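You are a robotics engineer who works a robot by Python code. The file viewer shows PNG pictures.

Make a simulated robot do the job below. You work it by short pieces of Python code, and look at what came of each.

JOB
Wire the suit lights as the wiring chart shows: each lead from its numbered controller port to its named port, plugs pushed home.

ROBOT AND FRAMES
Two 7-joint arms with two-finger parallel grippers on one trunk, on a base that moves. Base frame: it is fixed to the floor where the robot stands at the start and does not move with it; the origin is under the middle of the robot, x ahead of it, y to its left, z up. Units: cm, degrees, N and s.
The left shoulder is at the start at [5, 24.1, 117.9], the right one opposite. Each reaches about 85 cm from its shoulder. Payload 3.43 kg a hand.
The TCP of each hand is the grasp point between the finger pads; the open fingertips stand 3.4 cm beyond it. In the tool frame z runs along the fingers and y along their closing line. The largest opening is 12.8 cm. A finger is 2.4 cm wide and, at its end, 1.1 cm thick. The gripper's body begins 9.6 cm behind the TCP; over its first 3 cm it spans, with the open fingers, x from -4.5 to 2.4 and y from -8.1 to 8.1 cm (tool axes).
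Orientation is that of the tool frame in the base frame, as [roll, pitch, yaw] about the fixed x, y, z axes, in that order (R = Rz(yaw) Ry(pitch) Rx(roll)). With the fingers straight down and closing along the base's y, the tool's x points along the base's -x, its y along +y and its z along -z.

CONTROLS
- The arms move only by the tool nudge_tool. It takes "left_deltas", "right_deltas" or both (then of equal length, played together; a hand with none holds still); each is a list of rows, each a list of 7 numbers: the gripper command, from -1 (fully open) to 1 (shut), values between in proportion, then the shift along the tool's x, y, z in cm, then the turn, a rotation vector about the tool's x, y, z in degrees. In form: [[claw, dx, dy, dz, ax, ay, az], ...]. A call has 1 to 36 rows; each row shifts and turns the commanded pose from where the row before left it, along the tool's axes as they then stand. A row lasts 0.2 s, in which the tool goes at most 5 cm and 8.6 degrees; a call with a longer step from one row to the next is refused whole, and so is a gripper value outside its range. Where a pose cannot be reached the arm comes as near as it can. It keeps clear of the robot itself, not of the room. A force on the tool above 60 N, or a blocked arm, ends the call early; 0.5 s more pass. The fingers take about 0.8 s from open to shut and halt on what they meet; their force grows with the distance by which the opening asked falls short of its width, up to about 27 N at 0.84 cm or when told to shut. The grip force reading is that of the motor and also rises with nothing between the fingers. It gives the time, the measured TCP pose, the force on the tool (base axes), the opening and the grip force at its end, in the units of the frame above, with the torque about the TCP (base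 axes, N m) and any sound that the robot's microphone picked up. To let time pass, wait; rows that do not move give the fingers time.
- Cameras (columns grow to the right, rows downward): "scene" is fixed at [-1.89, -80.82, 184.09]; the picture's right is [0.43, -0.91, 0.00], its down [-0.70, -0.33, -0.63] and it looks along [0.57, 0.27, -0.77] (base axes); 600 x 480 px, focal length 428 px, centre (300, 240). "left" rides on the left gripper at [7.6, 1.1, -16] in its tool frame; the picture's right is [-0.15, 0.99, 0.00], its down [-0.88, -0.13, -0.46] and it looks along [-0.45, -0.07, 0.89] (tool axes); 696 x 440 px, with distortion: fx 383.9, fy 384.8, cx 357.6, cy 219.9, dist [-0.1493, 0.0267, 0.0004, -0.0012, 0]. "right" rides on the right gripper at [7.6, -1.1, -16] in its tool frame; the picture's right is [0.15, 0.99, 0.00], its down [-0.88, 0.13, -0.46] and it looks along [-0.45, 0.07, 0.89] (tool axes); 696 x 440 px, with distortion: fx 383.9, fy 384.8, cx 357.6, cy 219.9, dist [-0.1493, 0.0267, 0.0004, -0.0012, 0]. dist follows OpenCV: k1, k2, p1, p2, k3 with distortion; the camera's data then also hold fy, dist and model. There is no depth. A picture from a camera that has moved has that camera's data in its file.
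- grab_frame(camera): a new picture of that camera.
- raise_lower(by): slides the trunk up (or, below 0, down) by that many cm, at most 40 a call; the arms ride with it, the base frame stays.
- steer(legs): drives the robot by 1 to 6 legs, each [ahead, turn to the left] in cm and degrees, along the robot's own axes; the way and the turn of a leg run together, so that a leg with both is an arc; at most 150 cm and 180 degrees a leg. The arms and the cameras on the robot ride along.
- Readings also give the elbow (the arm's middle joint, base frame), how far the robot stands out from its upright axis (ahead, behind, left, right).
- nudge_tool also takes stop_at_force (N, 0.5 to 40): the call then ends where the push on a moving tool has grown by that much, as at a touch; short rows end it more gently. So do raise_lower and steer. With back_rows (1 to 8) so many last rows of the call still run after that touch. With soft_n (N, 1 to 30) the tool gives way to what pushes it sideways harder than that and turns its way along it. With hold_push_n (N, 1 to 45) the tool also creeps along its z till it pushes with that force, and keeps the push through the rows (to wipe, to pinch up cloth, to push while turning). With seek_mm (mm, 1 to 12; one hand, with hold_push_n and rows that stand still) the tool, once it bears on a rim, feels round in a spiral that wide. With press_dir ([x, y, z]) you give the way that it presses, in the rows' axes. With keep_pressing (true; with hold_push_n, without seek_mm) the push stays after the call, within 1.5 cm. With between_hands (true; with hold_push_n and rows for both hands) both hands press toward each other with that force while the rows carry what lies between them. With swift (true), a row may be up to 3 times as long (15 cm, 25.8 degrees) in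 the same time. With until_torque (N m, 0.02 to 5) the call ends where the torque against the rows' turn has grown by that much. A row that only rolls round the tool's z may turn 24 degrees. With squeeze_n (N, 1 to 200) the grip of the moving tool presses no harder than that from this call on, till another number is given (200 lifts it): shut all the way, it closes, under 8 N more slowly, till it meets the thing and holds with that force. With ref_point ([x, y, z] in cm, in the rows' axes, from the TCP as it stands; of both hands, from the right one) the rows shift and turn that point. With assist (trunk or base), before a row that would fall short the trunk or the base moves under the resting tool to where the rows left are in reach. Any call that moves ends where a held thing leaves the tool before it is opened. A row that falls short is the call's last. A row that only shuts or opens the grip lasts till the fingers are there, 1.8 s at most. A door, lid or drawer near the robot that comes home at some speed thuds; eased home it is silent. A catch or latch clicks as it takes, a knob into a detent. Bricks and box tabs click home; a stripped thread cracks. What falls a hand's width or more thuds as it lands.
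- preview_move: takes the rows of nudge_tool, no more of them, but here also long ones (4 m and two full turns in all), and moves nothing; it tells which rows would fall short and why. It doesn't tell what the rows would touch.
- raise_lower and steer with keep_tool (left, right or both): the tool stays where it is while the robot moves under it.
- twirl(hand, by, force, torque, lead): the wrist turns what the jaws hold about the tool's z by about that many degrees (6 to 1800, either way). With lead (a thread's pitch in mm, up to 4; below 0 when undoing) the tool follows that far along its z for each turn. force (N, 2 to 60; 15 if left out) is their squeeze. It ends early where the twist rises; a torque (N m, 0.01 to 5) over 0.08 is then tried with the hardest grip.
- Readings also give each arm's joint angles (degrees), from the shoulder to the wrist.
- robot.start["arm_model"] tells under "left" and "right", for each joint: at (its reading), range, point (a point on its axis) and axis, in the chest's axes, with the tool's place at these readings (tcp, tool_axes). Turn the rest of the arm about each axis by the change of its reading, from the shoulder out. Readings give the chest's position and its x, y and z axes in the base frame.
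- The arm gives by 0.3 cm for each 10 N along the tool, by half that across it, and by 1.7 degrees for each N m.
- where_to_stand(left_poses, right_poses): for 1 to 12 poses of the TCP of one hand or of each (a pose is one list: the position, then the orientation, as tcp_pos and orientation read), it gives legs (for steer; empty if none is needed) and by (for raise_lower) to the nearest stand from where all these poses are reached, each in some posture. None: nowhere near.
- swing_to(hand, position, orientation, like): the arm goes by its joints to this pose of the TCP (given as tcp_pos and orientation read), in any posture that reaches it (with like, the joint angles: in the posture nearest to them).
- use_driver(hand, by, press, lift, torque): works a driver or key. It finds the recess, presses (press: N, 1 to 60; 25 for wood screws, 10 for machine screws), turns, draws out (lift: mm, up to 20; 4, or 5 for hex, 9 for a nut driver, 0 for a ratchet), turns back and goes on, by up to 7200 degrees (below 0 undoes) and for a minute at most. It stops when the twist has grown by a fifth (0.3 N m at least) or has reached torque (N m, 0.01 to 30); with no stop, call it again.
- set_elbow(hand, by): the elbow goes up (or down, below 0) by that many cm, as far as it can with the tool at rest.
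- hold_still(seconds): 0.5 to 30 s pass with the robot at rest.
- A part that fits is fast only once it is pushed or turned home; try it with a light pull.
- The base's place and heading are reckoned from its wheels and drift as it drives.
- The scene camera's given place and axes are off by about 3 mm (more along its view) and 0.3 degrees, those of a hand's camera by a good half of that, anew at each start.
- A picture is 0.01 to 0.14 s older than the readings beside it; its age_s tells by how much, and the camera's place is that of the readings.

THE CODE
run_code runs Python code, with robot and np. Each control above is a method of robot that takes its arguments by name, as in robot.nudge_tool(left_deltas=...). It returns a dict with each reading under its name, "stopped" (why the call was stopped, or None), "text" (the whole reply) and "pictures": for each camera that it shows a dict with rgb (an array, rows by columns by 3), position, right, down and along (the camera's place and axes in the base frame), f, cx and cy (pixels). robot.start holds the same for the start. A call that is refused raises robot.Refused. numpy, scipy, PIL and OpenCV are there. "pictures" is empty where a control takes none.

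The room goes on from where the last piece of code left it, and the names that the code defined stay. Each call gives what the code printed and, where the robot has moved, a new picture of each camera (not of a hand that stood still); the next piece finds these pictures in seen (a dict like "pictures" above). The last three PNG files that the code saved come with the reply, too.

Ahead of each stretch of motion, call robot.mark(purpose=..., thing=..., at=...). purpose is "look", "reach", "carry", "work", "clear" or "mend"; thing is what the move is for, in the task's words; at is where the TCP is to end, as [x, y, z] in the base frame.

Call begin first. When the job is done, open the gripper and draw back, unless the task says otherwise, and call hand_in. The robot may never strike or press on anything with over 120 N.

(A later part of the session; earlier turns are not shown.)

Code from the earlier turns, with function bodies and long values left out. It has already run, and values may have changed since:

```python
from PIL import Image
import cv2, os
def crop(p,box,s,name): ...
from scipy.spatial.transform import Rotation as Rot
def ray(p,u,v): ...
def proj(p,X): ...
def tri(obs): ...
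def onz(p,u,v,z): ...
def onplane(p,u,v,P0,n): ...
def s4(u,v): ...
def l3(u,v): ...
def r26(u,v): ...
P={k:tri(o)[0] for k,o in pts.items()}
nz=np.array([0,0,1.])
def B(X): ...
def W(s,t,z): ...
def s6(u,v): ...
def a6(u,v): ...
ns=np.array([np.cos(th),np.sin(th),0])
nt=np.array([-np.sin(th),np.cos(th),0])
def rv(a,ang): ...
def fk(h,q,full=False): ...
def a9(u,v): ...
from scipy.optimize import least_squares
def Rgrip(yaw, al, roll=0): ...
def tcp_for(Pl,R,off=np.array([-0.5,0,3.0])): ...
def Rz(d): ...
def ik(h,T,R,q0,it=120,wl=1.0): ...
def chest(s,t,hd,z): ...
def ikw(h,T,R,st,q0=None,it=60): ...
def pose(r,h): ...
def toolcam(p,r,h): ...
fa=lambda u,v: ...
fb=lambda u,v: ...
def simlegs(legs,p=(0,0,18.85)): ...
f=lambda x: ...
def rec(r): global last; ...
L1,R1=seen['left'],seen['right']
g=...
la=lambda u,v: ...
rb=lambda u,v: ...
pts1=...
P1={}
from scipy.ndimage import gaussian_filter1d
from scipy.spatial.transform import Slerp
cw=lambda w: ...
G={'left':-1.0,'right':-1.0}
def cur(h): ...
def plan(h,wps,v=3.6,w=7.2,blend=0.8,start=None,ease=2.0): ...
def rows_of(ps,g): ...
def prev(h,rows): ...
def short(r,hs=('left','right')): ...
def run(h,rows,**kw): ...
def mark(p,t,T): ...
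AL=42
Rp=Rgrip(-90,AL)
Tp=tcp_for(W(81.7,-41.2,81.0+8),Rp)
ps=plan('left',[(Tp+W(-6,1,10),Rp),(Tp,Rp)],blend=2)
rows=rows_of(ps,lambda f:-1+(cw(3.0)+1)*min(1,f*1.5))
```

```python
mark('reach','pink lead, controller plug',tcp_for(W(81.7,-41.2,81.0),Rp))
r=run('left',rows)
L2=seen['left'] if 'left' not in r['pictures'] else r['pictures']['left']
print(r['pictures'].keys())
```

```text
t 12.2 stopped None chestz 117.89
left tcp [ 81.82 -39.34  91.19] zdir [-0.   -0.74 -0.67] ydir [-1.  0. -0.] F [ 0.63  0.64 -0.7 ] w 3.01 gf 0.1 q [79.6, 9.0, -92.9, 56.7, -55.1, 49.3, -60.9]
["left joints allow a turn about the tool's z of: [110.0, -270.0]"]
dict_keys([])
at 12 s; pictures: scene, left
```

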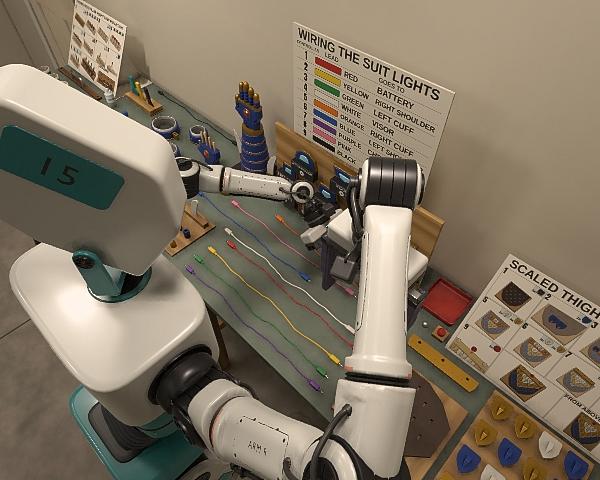

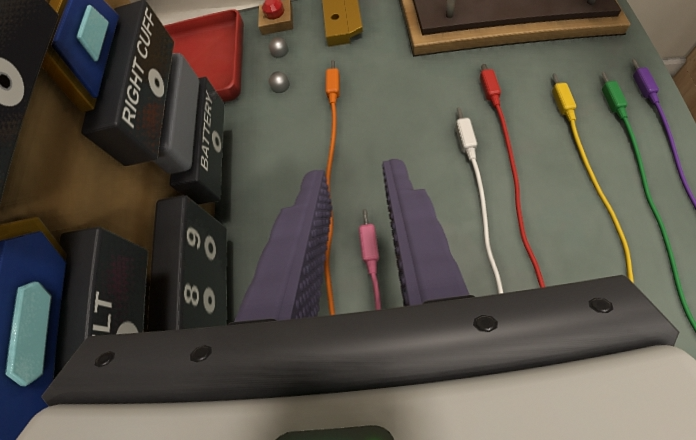

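```python
def avg(cam,n=4):
    ps=[robot.grab_frame(camera=cam)['pictures'][cam] for _ in range(n)]
    q=dict(ps[-1]);q['rgb']=np.mean([p['rgb'].astype(float) for p in ps],0).round().astype(np.uint8);return q
L2=avg('left');r2=last
c=toolcam(L2,last,'left');print(c['position'],c['right'],c['along'])
def zoom(p,box,s,name,marks=(),gam=1.0,grid=10):
    a=p['rgb'][box[1]:box[3],box[0]:box[2]]
    if gam!=1:a=(255*(a/255.)**gam).astype(np.uint8)
    a=cv2.resize(a,None,fx=s,fy=s,interpolation=cv2.INTER_CUBIC).copy()
    f=lambda u,v:(int(round((u-box[0]+.5)*s-.5)),int(round((v-box[1]+.5)*s-.5)))
    if grid:
        for u in range((box[0]//grid+1)*grid,box[2],grid):
            x=f(u,0)[0];cv2.line(a,(x,0),(x,6),(255,255,0),1)
            if u%(2*grid)==0:cv2.putText(a,str(u),(x-12,18),0,.38,(255,255,0),1)
        for v in range((box[1]//grid+1)*grid,box[3],grid):
            y=f(0,v)[1];cv2.line(a,(0,y),(6,y),(255,255,0),1)
            if v%(2*grid)==0:cv2.putText(a,str(v),(8,y+4),0,.38,(255,255,0),1)
    for m in marks:
        m=np.atleast_2d(m)
        if len(m)==1:cv2.drawMarker(a,f(*m[0]),(0,255,255),cv2.MARKER_CROSS,9,1)
        else:cv2.polylines(a,[np.array([f(*q) for q in m])],False,(0,255,0),1,cv2.LINE_AA)
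    if name:Image.fromarray(a).save(name)
    return a
zoom(L2,(290,150,430,300),7,'a.png',gam=.8)
zoom(L2,(440,50,680,180),5,'b.png',gam=.8)
zoom(L2,(130,40,360,330),4,'c.png',gam=.8)
```

```text
[  7.66   1.08 -16.01] [-0.15  0.99 -0.  ] [-0.45 -0.06  0.89]
at 12 s; pictures: a.png, b.png, c.png
```

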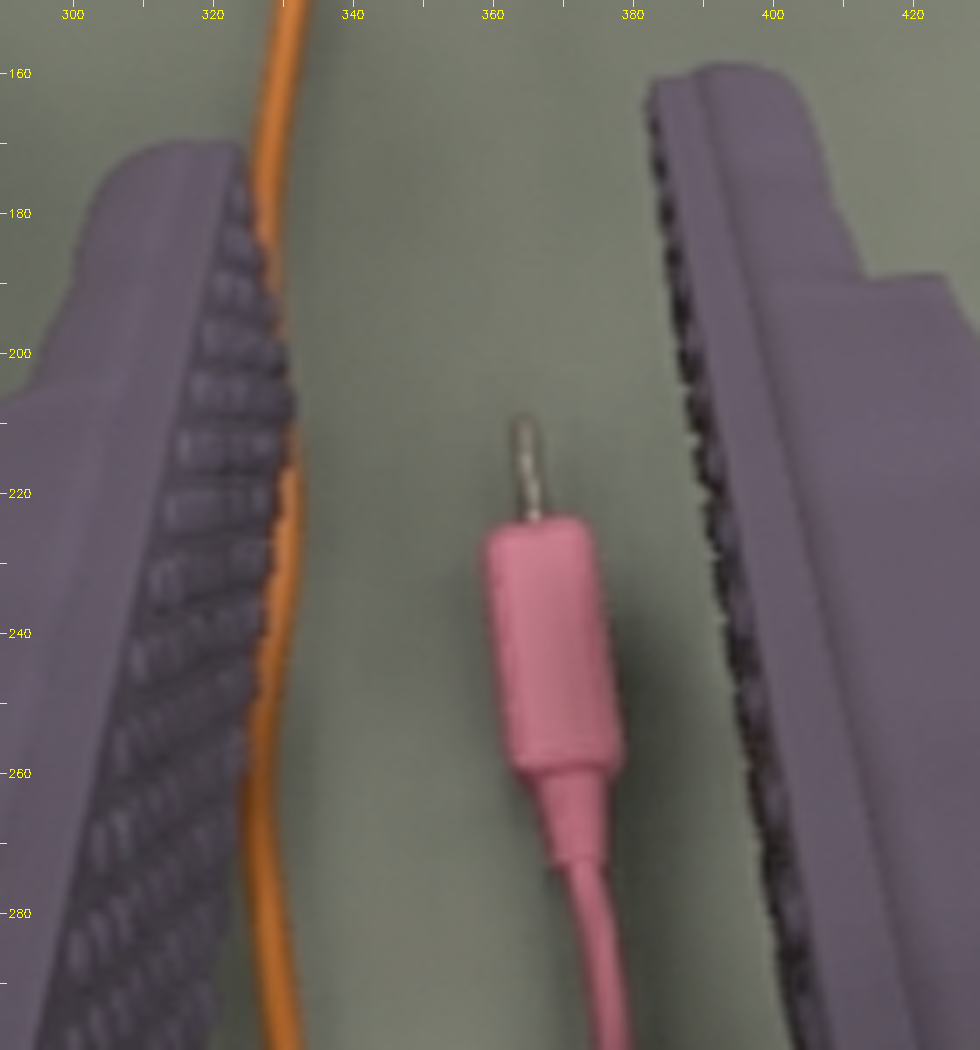

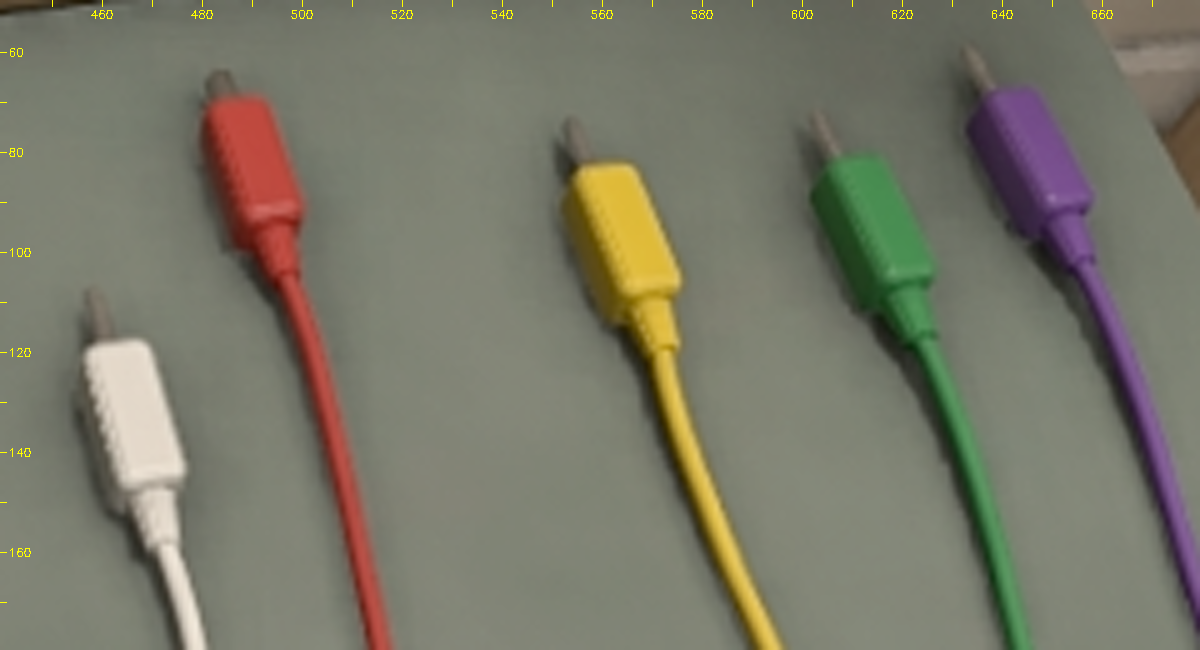

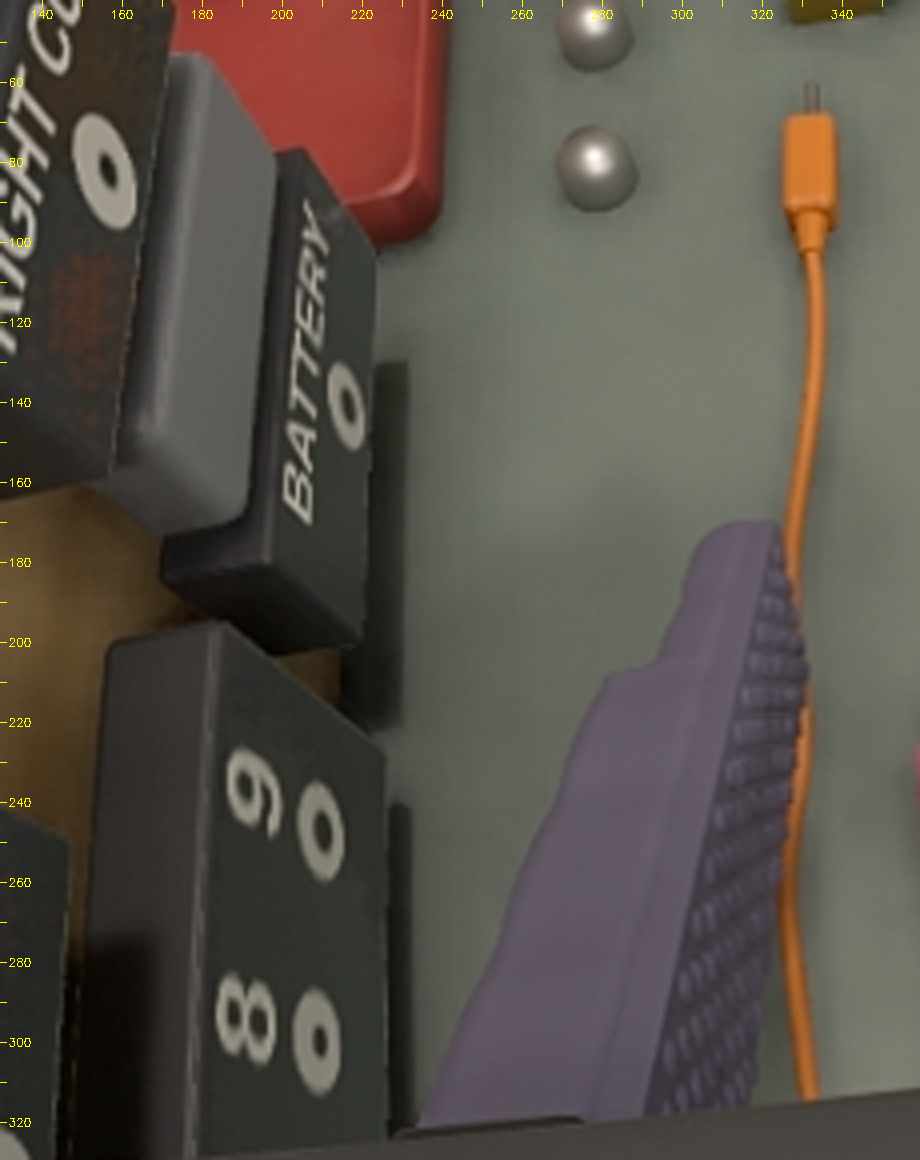

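```python
from scipy.optimize import minimize
PL,PW,PH=2.4,1.1,1.1
def plug_polys(p,C,Rm,dims=None):
    L_,W_,H_=dims or (PL,PW,PH);b=0.1
    box=[]
    for i in(-1,1):
        for j in(-1,1):
            for k in(-1,1):
                for d in np.eye(3): box.append(np.array([i,j,k])*(np.array([L_,W_,H_])/2-b*0.6*(1-d)))
    an=np.linspace(0,2*np.pi,10,endpoint=False)
    rel=[[-L_/2,.36*np.cos(a),.36*np.sin(a)] for a in an]+[[-L_/2-1.0,.25*np.cos(a),.25*np.sin(a)] for a in an]
    out=[]
    for pts_ in(box,rel):
        uv=proj(p,C+np.array(pts_)@Rm.T).astype(np.float32);out.append(cv2.convexHull(uv)[:,0])
    return out
def soft(polys,U,V,sg=0.5):
    m=0
    for P_ in polys:
        e=np.roll(P_,-1,0)-P_;ln=np.linalg.norm(e,axis=1)+1e-9;ar=np.sum(P_[:,0]*np.roll(P_[:,1],-1)-P_[:,1]*np.roll(P_[:,0],-1))
        n=np.column_stack([e[:,1],-e[:,0]])/ln[:,None]*np.sign(ar)
        d=(U[...,None]*n[:,0]+V[...,None]*n[:,1]-(n*P_).sum(1)).max(-1)
        m=np.maximum(m,1/(1+np.exp(np.clip(d/sg,-30,30))))
    return m
COL={'pink':(200,110,130),'orange':(225,125,45),'blue':(45,85,165),'white':(230,220,208),'red':(190,60,50),'yellow':(220,180,50),'green':(60,140,70),'purple':(125,70,155),'black':(30,30,30)}
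def colmap(p,col):
    a=p['rgb'].astype(float);r,g_,b=a[...,0],a[...,1],a[...,2];s_=(r+g_+b)/3+5
    f={'pink':(r-g_)/s_/0.45,'orange':(r-b-20)/s_/1.0,'red':(r-g_)/s_/1.0,'yellow':((r+g_)/2-b-15)/s_/0.85,'blue':(b-r+8)/s_/1.0,'green':(g_-(r+b)/2-8)/s_/0.65,'purple':(b-g_+12)/s_/0.7,'white':(s_-135)/55,'black':(85-s_)/40}[col]
    return np.clip(f,0,1)
def Rplug(yaw,pitch=0,roll=0):
    return Rz(-18.85+yaw)@rv(np.array([0,1.,0]),np.radians(-pitch))@rv(np.array([1.,0,0]),np.radians(roll))
def fitplug(p,col,s,t,yaw,z,dims=None,free_dims=False,pad=8):
    cm=colmap(p,col);x=np.array([s,t,yaw/20.]+(list(dims or (PL,PW,PH))[:2] if free_dims else []))
    for sg in(2.5,1.0,0.5):
        uv=np.vstack(plug_polys(p,W(x[0],x[1],z),Rplug(x[2]*20),dims));lo=np.maximum(uv.min(0).astype(int)-pad,0);hi=np.minimum(uv.max(0).astype(int)+pad,[p['rgb'].shape[1],p['rgb'].shape[0]])
        U,V=np.meshgrid(np.arange(lo[0],hi[0]),np.arange(lo[1],hi[1]));M=cm[lo[1]:hi[1],lo[0]:hi[0]]
        if sg>1:M=cv2.GaussianBlur(cm,(0,0),sg*1.5)[lo[1]:hi[1],lo[0]:hi[0]]
        f=lambda x:(soft(plug_polys(p,W(x[0],x[1],z),Rplug(x[2]*20),(x[3],x[4],x[4]) if free_dims else dims),U,V,sg)-M).ravel()
        x=least_squares(f,x,diff_step=None,jac=lambda x:np.column_stack([(f(x+d)-f(x-d))/0.02 for d in np.eye(len(x))*0.01])).x
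    x[2]*=20;return x
init={'pink':(81.9,-41.2),'orange':(83.2,-56.8),'white':(73,-49.3),'red':(69.7,-54.1),'yellow':(63.8,-51.8),'green':(59,-51.5),'purple':(55.3,-52.6)}
ms=[];OB={}
for col,(s,t) in init.items():
    o=[]
    for nm,p in(('L1',L1),('R1',R1),('L2',L2)):
        if col=='orange' and nm=='L1':continue
        x=fitplug(p,col,s,t,-90,80.8,free_dims=(nm=='L2'));uv=proj(p,W(x[0],x[1],80.8));o.append((p,*uv));OB[(col+'R',nm)]=uv
        print(col,nm,x,end=' | ')
        if nm=='L2':ms+=[np.vstack([q,q[:1]]) for q in plug_polys(p,W(x[0],x[1],80.8),Rplug(x[2]),(x[3],x[4],x[4]))]
    X,e=tri(o);print('\n   ->',B(X),e, 'L only',B(tri([o[0],o[-1]])[0]))
zoom(L2,(310,50,680,290),3.5,'a.png',ms)
```

```text
pink L1 [ 81.89 -41.17 -89.45] | pink R1 [ 81.71 -41.44 -87.58] | pink L2 [ 81.98 -40.72 -88.59   3.17   1.21] | 
   -> [ 82.13 -41.15  80.02] [0.18 0.04 0.21] L only [ 82.07 -41.08  80.22]
orange R1 [ 83.2  -56.77 -93.47] | orange L2 [ 83.5  -55.98 -93.83   2.99   1.07] | 
   -> [ 83.61 -56.7   80.  ] [0.03 0.03] L only [ 83.61 -56.7   80.  ]
white L1 [ 73.06 -49.16 -86.58] | white R1 [ 72.94 -49.39 -87.14] | white L2 [ 73.05 -49.03 -89.62   2.47   0.83] | 
   -> [ 73.05 -49.26  80.52] [0.09 0.08 0.1 ] L only [ 73.04 -49.13  80.73]
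red L1 [ 69.73 -53.81 -89.33] | red R1 [ 69.59 -54.16 -89.12] | red L2 [ 69.95 -53.36 -89.79   3.21   1.01] | 
   -> [ 69.79 -54.01  80.14] [0.11 0.08 0.16] L only [ 69.79 -53.88  80.29]
yellow L1 [ 63.74 -51.46 -90.74] | yellow R1 [ 63.6  -51.82 -89.69] | yellow L2 [ 63.99 -51.18 -91.89   2.98   1.  ] | 
   -> [ 63.73 -51.65  80.25] [0.09 0.09 0.12] L only [ 63.77 -51.52  80.43]
green L1 [ 59.06 -51.15 -89.87] | green R1 [ 58.9  -51.53 -89.74] | green L2 [ 59.34 -50.94 -90.26   2.71   0.99] | 
   -> [ 59.   -51.36  80.26] [0.1 0.1 0.1] L only [ 59.06 -51.22  80.46]
purple L1 [ 55.34 -52.33 -90.  ] | purple R1 [ 55.18 -52.74 -89.3 ] | purple L2 [ 55.69 -51.89 -89.97   3.27   1.03] | 
   -> [ 55.23 -52.51  80.16] [0.12 0.14 0.21] L only [ 55.29 -52.34  80.36]
at 12 s; pictures: a.png
```

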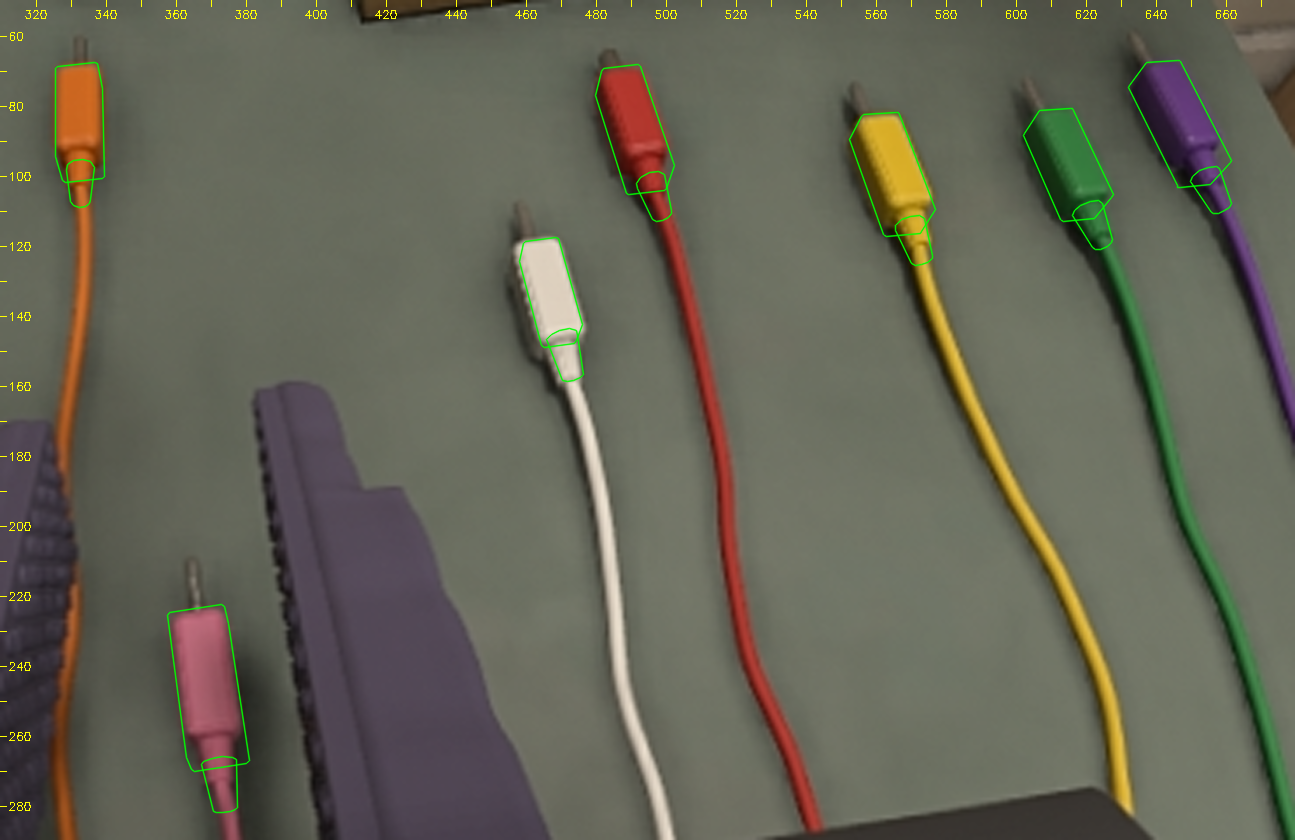

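```python
PL,PW,PH=2.5,1.08,1.05
def fitplug(p,col,s,t,yaw,z,dims=None,pad=7,sgs=(2.5,1.0,0.5)):
    cm=colmap(p,col);x=np.array([s,t,yaw/20.])
    for sg in sgs:
        C=W(x[0],x[1],z);Rm=Rplug(x[2]*20)
        uv=np.vstack(plug_polys(p,C,Rm,dims));lo=np.maximum(uv.min(0).astype(int)-pad,0);hi=np.minimum(uv.max(0).astype(int)+pad,[p['rgb'].shape[1],p['rgb'].shape[0]])
        U,V=np.meshgrid(np.arange(lo[0],hi[0]),np.arange(lo[1],hi[1]));M=cm[lo[1]:hi[1],lo[0]:hi[0]]
        if sg>1:M=cv2.GaussianBlur(cm,(0,0),sg*1.5)[lo[1]:hi[1],lo[0]:hi[0]]
        a,b=proj(p,C-Rm[:,0]*(PL/2+0.7)),proj(p,C);d=(b-a)/np.linalg.norm(b-a);wt=((U-a[0])*d[0]+(V-a[1])*d[1]>0)*1.
        f=lambda x:(wt*(soft(plug_polys(p,W(x[0],x[1],z),Rplug(x[2]*20),dims),U,V,sg)-M)).ravel()
        x=least_squares(f,x,jac=lambda x:np.column_stack([(f(x+d)-f(x-d))/0.02 for d in np.eye(len(x))*0.01])).x
    x[2]*=20;return x
def outl(p,C,Rm): return [np.vstack([q,q[:1]]) for q in plug_polys(p,C,Rm)]
def rect(p,C,half=1.6,res=25):
    n=int(half*res);g_=np.arange(-n,n+1)/res;A,Bz=np.meshgrid(g_,g_)
    uv=proj(p,C-A[...,None]*nt-Bz[...,None]*nz).astype(np.float32)
    return cv2.remap(p['rgb'],uv[...,0],uv[...,1],cv2.INTER_CUBIC),g_
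RO,RI=0.72,0.28
def ring(p,C,search=0.9,res=25):
    im,g_=rect(p,C,search+0.95,res);a=im.astype(np.float32).min(2)
    n=int(0.95*res);k=np.arange(-n,n+1)/res;rr=np.hypot(*np.meshgrid(k,k))
    t=(1/(1+np.exp((rr-RO)/.05))/(1+np.exp((RI-rr)/.05))).astype(np.float32)
    m=cv2.matchTemplate(a,t,cv2.TM_CCOEFF_NORMED);j,i=np.unravel_index(m.argmax(),m.shape);sc_=m[j,i]
    di=dj=0
    if 0<i<m.shape[1]-1 and 0<j<m.shape[0]-1:
        di=.5*(m[j,i-1]-m[j,i+1])/(m[j,i-1]-2*m[j,i]+m[j,i+1]);dj=.5*(m[j-1,i]-m[j+1,i])/(m[j-1,i]-2*m[j,i]+m[j+1,i])
    else: sc_=0
    X=C-(g_[0]+(i+n+di)/res)*nt-(g_[0]+(j+n+dj)/res)*nz
    return proj(p,X),float(sc_)
PT={str(i):W(92.3,-27.0-3.5*(i-5),84.6) for i in range(1,10)}
PT.update({'BATT':W(92.3,-49.5,84.4),'TRIG':W(92.3,-4.7,84.4),'LCUFF':W(92.3,-5.7,92.4),'RCUFF':W(92.3,-48.4,92.4),'CHEST':W(92.3,-21.1,92.3),'BELT':W(92.3,-34.5,92.3),'LSH':W(92.3,-12.2,100.3),'VISOR':W(92.3,-27,102.3),'RSH':W(92.3,-41.9,100.3)})
for k in ['8','9','BATT','RCUFF','BELT','7','6','5']:
    o=[]
    for nm,p in(('L1',L1),('R1',R1),('L2',L2)):
        uv,s_=ring(p,PT[k],1.3)
        if s_>0.75:o.append((p,*uv));OB[(k,nm)]=uv
        print(k,nm,uv,round(s_,2),end=' | ')
    if len(o)>1:X,e=tri(o);print(B(X),e)
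ms=[]
for col,(s,t) in init.items():
    o=[]
    for nm,p in(('L1',L1),('R1',R1),('L2',L2)):
        if col=='orange' and nm=='L1':continue
        x=fitplug(p,col,s,t,-90,80.5);uv=proj(p,W(x[0],x[1],80.5));o.append((p,*uv));OB[(col+'R',nm)]=uv
        print(col,nm,x,end=' | ')
        if nm=='L2':ms+=outl(p,W(x[0],x[1],80.5),Rplug(x[2]))
    X,e=tri(o);print('\n   ->',B(X),e, 'L only',B(tri([o[0],o[-1]])[0]))
zoom(L2,(310,50,680,290),3.5,'a.png',ms)
Image.fromarray(np.hstack([rect(L2,PT[k],2,60)[0] for k in('8','9','BATT','RCUFF')])).save('b.png')
```

```text
8 L1 [360.3  272.32] 0.93 | 8 R1 [443.7  294.31] 0.94 | 8 L2 [209.15 299.96] 0.91 | [ 92.5  -37.45  84.35] [0.09 0.05 0.05]
9 L1 [340.25 274.86] 0.88 | 9 R1 [426.44 292.59] 0.88 | 9 L2 [210.12 247.41] 0.84 | [ 92.49 -40.98  84.41] [0.07 0.04 0.04]
BATT L1 [292.61 279.56] 0.86 | BATT R1 [383.54 286.7 ] 0.84 | BATT L2 [216.3  141.09] 0.85 | [ 92.47 -49.53  84.18] [0.06 0.07 0.01]
RCUFF L1 [291.46 308.78] 0.93 | RCUFF R1 [391.75 314.59] 0.58 | RCUFF L2 [156.22  82.49] 0.89 | [ 92.48 -48.53  92.26] [0. 0.]
BELT L1 [380.  298.7] 0.92 | BELT R1 [467.45 321.92] 0.57 | BELT L2 [127.09 337.1 ] 0.57 | 7 L1 [380.56 269.9 ] 0.94 | 7 R1 [460.67 296.09] 0.93 | 7 L2 [218.2  359.61] 0.47 | [ 92.4  -33.98  84.49] [0.07 0.07]
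6 L1 [400.83 267.23] 0.93 | 6 R1 [477.21 297.8 ] 0.94 | 6 L2 [199.78 426.19] 0.0 | [ 92.41 -30.47  84.45] [0.06 0.06]
5 L1 [421.15 264.76] 0.94 | 5 R1 [493.56 299.37] 0.93 | 5 L2 [202.38 506.33] 0.0 | [ 92.4  -26.96  84.46] [0.09 0.09]
pink L1 [ 82.03 -41.32 -89.59] | pink R1 [ 81.87 -41.41 -87.63] | pink L2 [ 82.01 -41.14 -90.51] | 
   -> [ 82.07 -41.3   80.22] [0.1  0.04 0.08] L only [ 82.05 -41.26  80.38]
orange R1 [ 83.37 -56.78 -94.07] | orange L2 [ 83.53 -56.46 -95.3 ] | 
   -> [ 83.56 -56.76  80.16] [0. 0.] L only [ 83.56 -56.76  80.16]
white L1 [ 73.15 -49.26 -86.78] | white R1 [ 73.06 -49.29 -87.63] | white L2 [ 72.97 -49.18 -91.07] | 
   -> [ 73.05 -49.24  80.53] [0.09 0.06 0.11] L only [ 73.05 -49.14  80.69]
red L1 [ 69.81 -53.98 -89.72] | red R1 [ 69.69 -54.16 -89.33] | red L2 [ 69.83 -53.86 -89.42] | 
   -> [ 69.79 -54.09  80.26] [0.08 0.05 0.06] L only [ 69.81 -53.98  80.41]
yellow L1 [ 63.79 -51.63 -90.86] | yellow R1 [ 63.66 -51.81 -89.46] | yellow L2 [ 63.79 -51.55 -90.32] | 
   -> [ 63.73 -51.72  80.3 ] [0.08 0.07 0.07] L only [ 63.77 -51.61  80.46]
green L1 [ 59.08 -51.29 -89.99] | green R1 [ 58.94 -51.5  -89.8 ] | green L2 [ 59.09 -51.21 -90.08] | 
   -> [ 59.01 -51.39  80.29] [0.1  0.09 0.08] L only [ 59.07 -51.27  80.46]
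purple L1 [ 55.34 -52.51 -90.36] | purple R1 [ 55.21 -52.76 -89.6 ] | purple L2 [ 55.42 -52.41 -89.14] | 
   -> [ 55.26 -52.64  80.24] [0.09 0.09 0.09] L only [ 55.33 -52.51  80.41]
at 12 s; pictures: a.png, b.png
```

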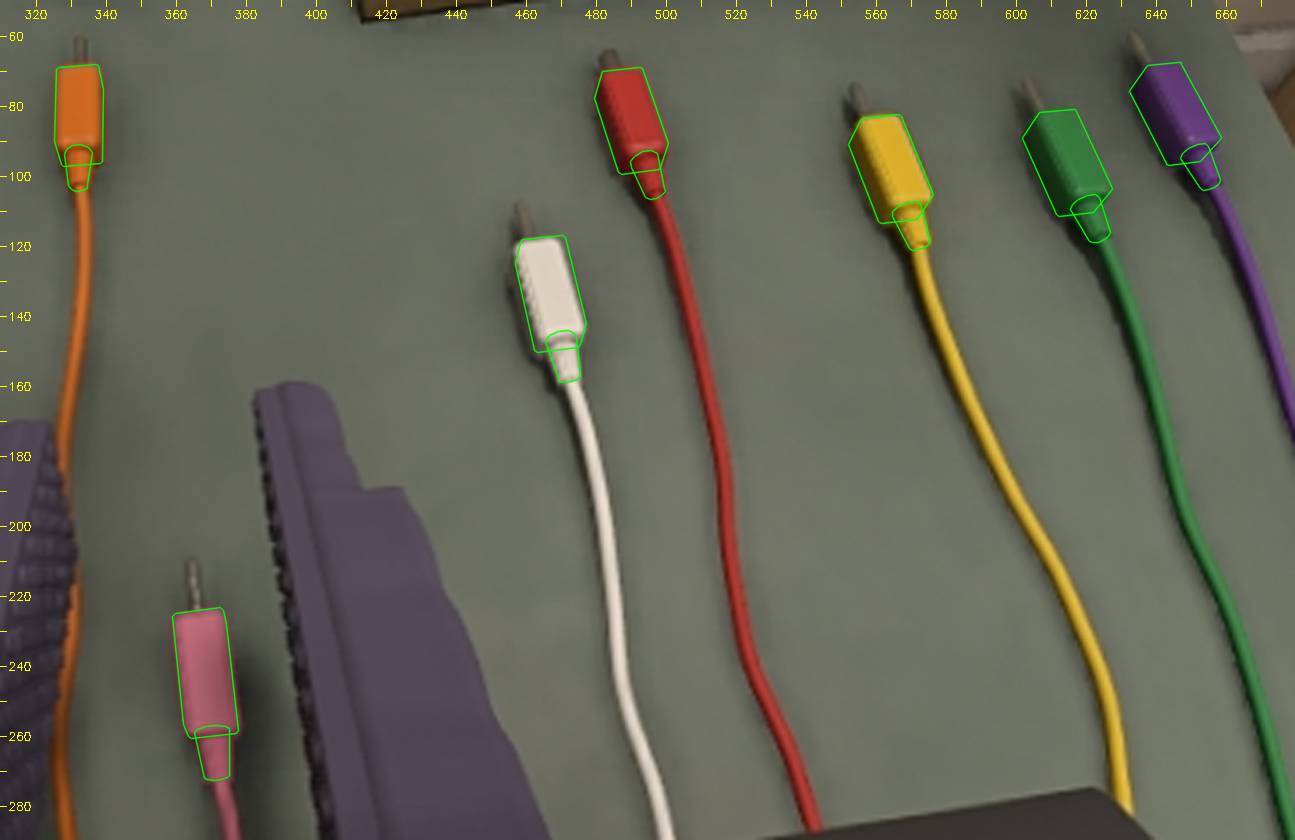

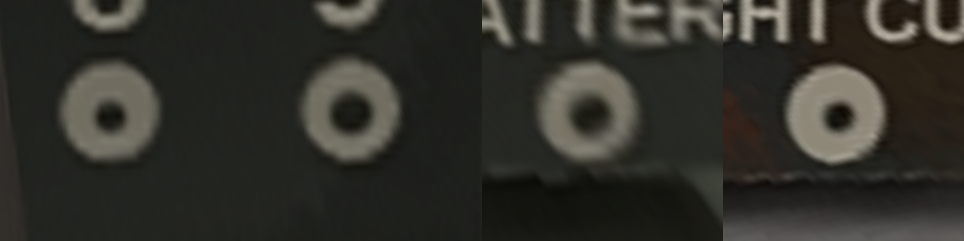

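```python
RO,RI=0.83,0.27
ez=np.array([0,0,1.])
NOM={'left':(np.array([7.6,1.1,-16.]),),'right':(np.array([7.6,-1.1,-16.]),)}
c=toolcam(L2,r2,'left')
print(onplane(c,324,170.5,3.3*ez,ez),onplane(c,382.3,161,3.3*ez,ez))
def offs(al,fwd=2.3,dn=2.72):
    s_,c_=np.sin(np.radians(al)),np.cos(np.radians(al));return np.array([fwd*s_-dn*c_,0,fwd*c_+dn*s_])
Tg=tcp_for(W(82.0,-41.17,80.45),Rp,offs(AL));print(B(Tg))
ps=plan('left',[(Tg+nz*1.2,Rp)],v=2.5)
r=run('left',rows_of(ps,cw(3.0)))
L3=avg('left');r3=last
x=fitplug(L3,'pink',82,-41.2,-90,80.45);print(x)
c=toolcam(L3,r3,'left');print(c['position'])
zoom(L3,(290,120,430,260),7,'a.png',outl(L3,W(x[0],x[1],80.45),Rplug(x[2])),gam=.8)
```

```text
[ 1.   -1.65  3.3 ] [1.07 1.48 3.3 ]
[ 82.   -38.87  83.17]
t 13.6 stopped None chestz 117.92
left tcp [ 81.94 -38.86  84.33] zdir [ 0.   -0.74 -0.67] ydir [-1. -0. -0.] F [ 0.15  1.11 -0.5 ] w 3.01 gf 0.0 q [72.5, 6.4, -93.3, 49.2, -54.0, 47.2, -69.4]
["left joints allow a turn about the tool's z of: [100.0, -270.0]"]
[ 82.06 -41.19 -91.17]
[  7.76   1.14 -16.1 ]
at 14 s; pictures: scene, left, a.png
```

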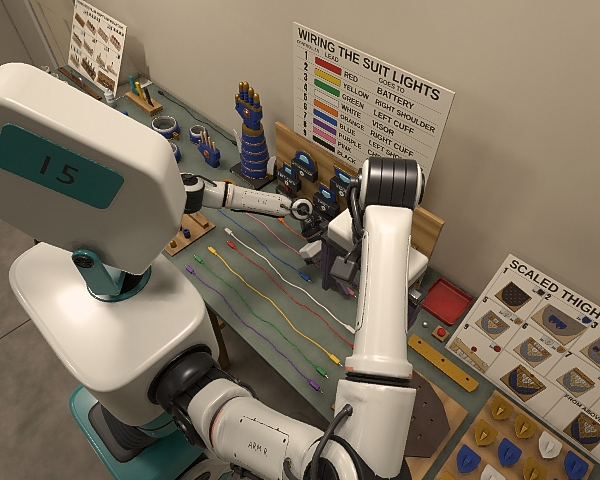

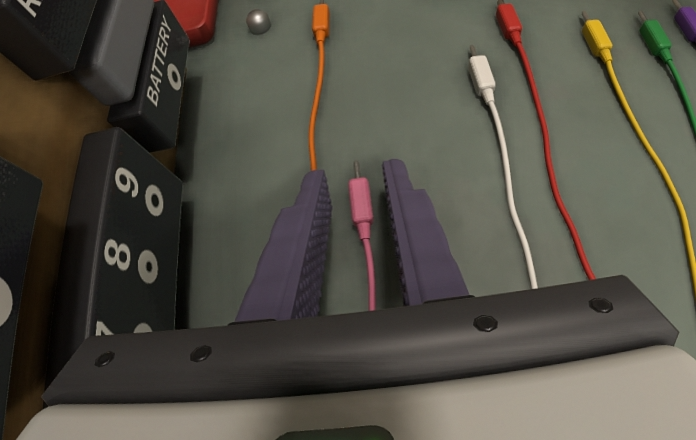

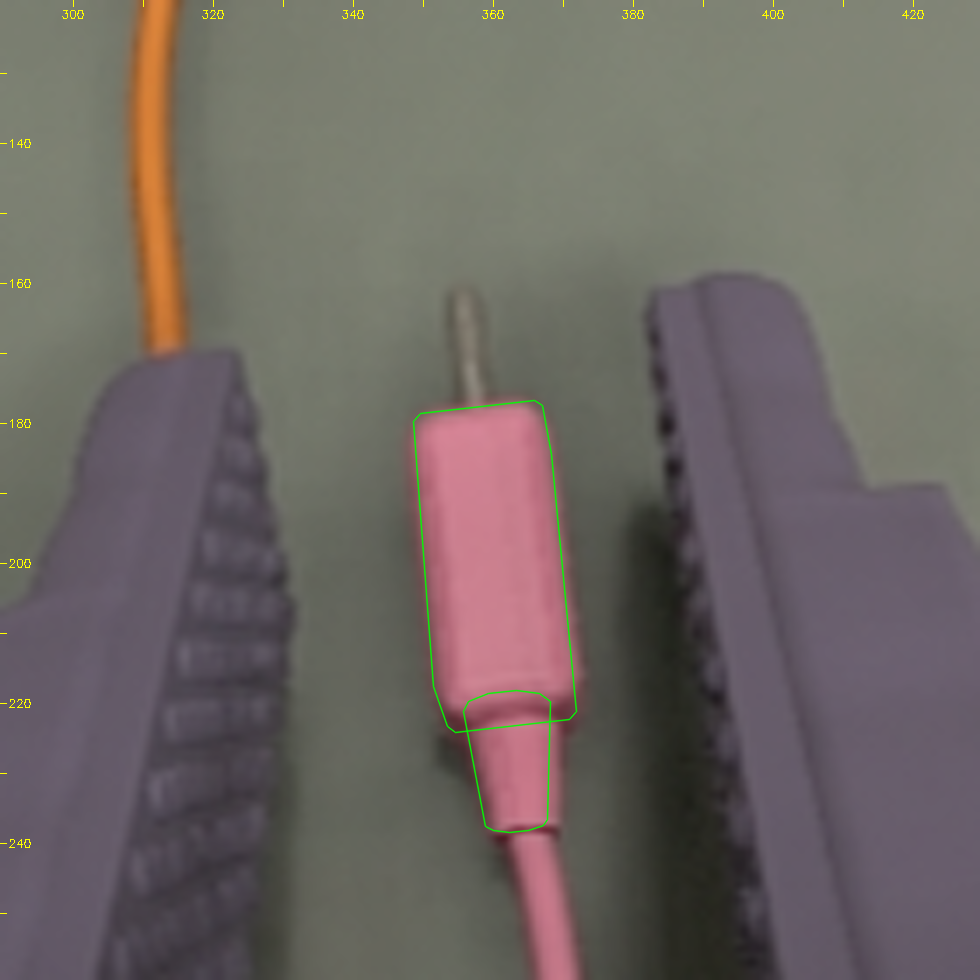

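```python
def wrow(h,g,d,R=None):
    R=cur(h)[1] if R is None else R
    return [float(g)]+list(map(float,R.T@np.asarray(d,float)))+[0.,0.,0.]
rows=[wrow('left',cw(3.0),-0.25*nz)]*2+[wrow('left',cw(3.0),-0.1*nz)]*13
r=run('left',rows,stop_at_force=3)
L4=avg('left');r4=last
print(L3['position']-L4['position'])
x=fitplug(L4,'pink',82,-41.2,-90,80.45);print(x)
c=toolcam(L4,r4,'left');print(c['position'])
zoom(L4,(290,120,430,260),7,'a.png',outl(L4,W(x[0],x[1],80.45),Rplug(x[2])),gam=.8)
```

```text
t 16.8 stopped stopped in row 13 (left hand): the force on the tool changed by as much as was asked; the commanded pose now lies on the row's line, as far along as the tool got chestz 117.92
left tcp [ 81.98 -38.96  83.13] zdir [ 0.   -0.74 -0.67] ydir [-1. -0. -0.] F [-0.64  0.63 -0.1 ] w 3.02 gf 0.6 q [71.0, 5.3, -92.9, 46.8, -53.9, 47.3, -71.4]
["left joints allow a turn about the tool's z of: [100.0, -270.0]", "stopped in row 13 (left hand): the force on the tool changed by as much as was asked; the commanded pose now lies on the row's line, as far along as the tool got"]
[-0.07  0.03  1.3 ]
[ 82.13 -41.19 -91.58]
[  7.62   1.09 -16.1 ]
at 17 s; pictures: scene, left, a.png
```

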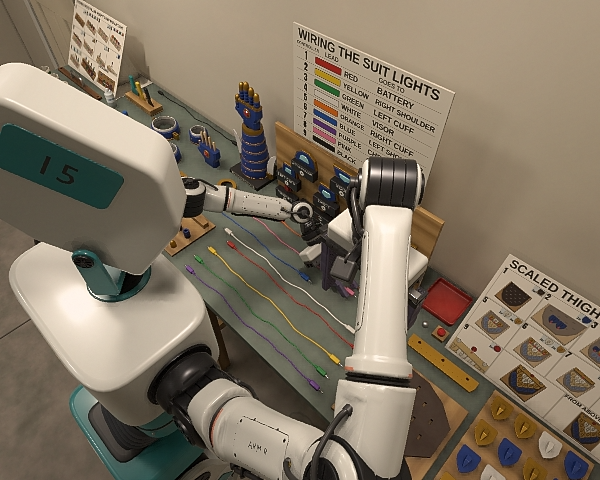

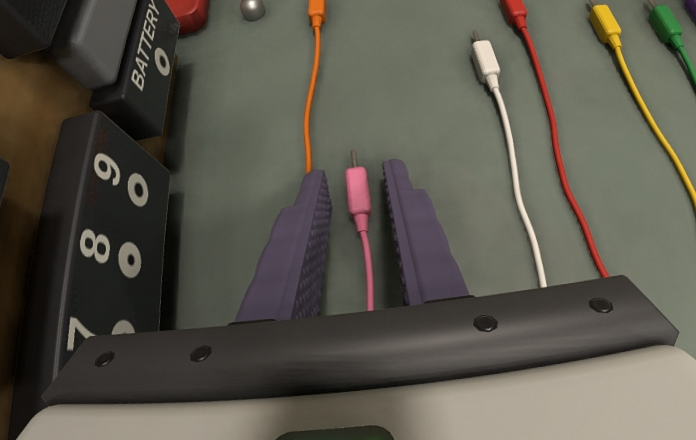

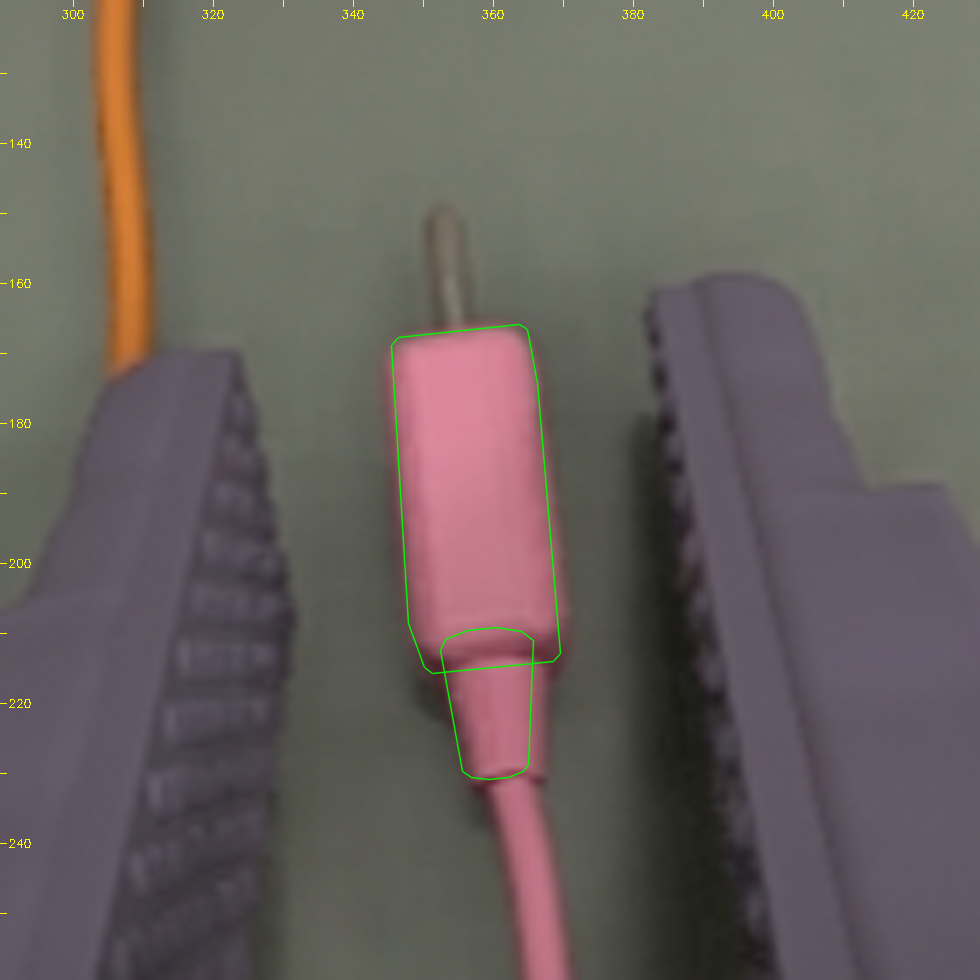

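```python
r=run('left',[wrow('left',cw(2.2),0.05*nz),[1.,0,0,0,0,0,0]])
L5=avg('left');r5=last
x=fitplug(L5,'pink',82,-41.2,-90,80.45);print(x)
zoom(L5,(290,120,430,260),7,'a.png',outl(L5,W(x[0],x[1],80.45),Rplug(x[2])),gam=.8)
assert 0.7<last['left_grip_width']<1.3
for i in range(1,10):PT[str(i)]=W(92.45,-26.97-3.5*(i-5),84.42)
Ri=Rgrip(0,AL)
Th=tcp_for(PT['8']-ns*(4+2.6)+nz*0.5,Ri,offs(AL,2.3,2.67))
T0=cur('left')[0]
ps=plan('left',[(T0+W(-0.5,0.3,4),Rgrip(-85,AL)),(Th,Ri)],blend=1)
rows=rows_of(ps,1.);print(prev('left',rows))
mark('carry','pink lead to controller port 8',tcp_for(PT['8']-ns*1.25,Ri,offs(AL)))
r=run('left',rows)
L6=avg('left');r6=last
zoom(L6,(250,60,470,260),5,'b.png',[proj(L6,PT[k]) for k in '789'],gam=.8)
```

```text
t 17.9 stopped None chestz 117.92
left tcp [ 81.97 -39.02  83.17] zdir [ 0.   -0.74 -0.67] ydir [-1. -0. -0.] F [ 0.22  0.29 -0.1 ] w 1.08 gf 26.8 q [71.0, 5.3, -93.0, 46.8, -54.0, 47.3, -71.3]
["left joints allow a turn about the tool's z of: [100.0, -270.0]"]
[ 82.22 -41.18 -91.38]
every row is in reach
t 21.7 stopped None chestz 117.84
left tcp [ 83.54 -37.36  87.66] zdir [ 0.74  0.   -0.67] ydir [ 0. -1.  0.] F [ 0.15  0.48 -0.2 ] w 1.08 gf 27.4 q [100.2, -16.7, -132.2, 75.0, 56.9, -57.2, -64.6]
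["left joints allow a turn about the tool's z of: [10.0, -300.0]"]
at 22 s; pictures: scene, left, a.png, b.png
```

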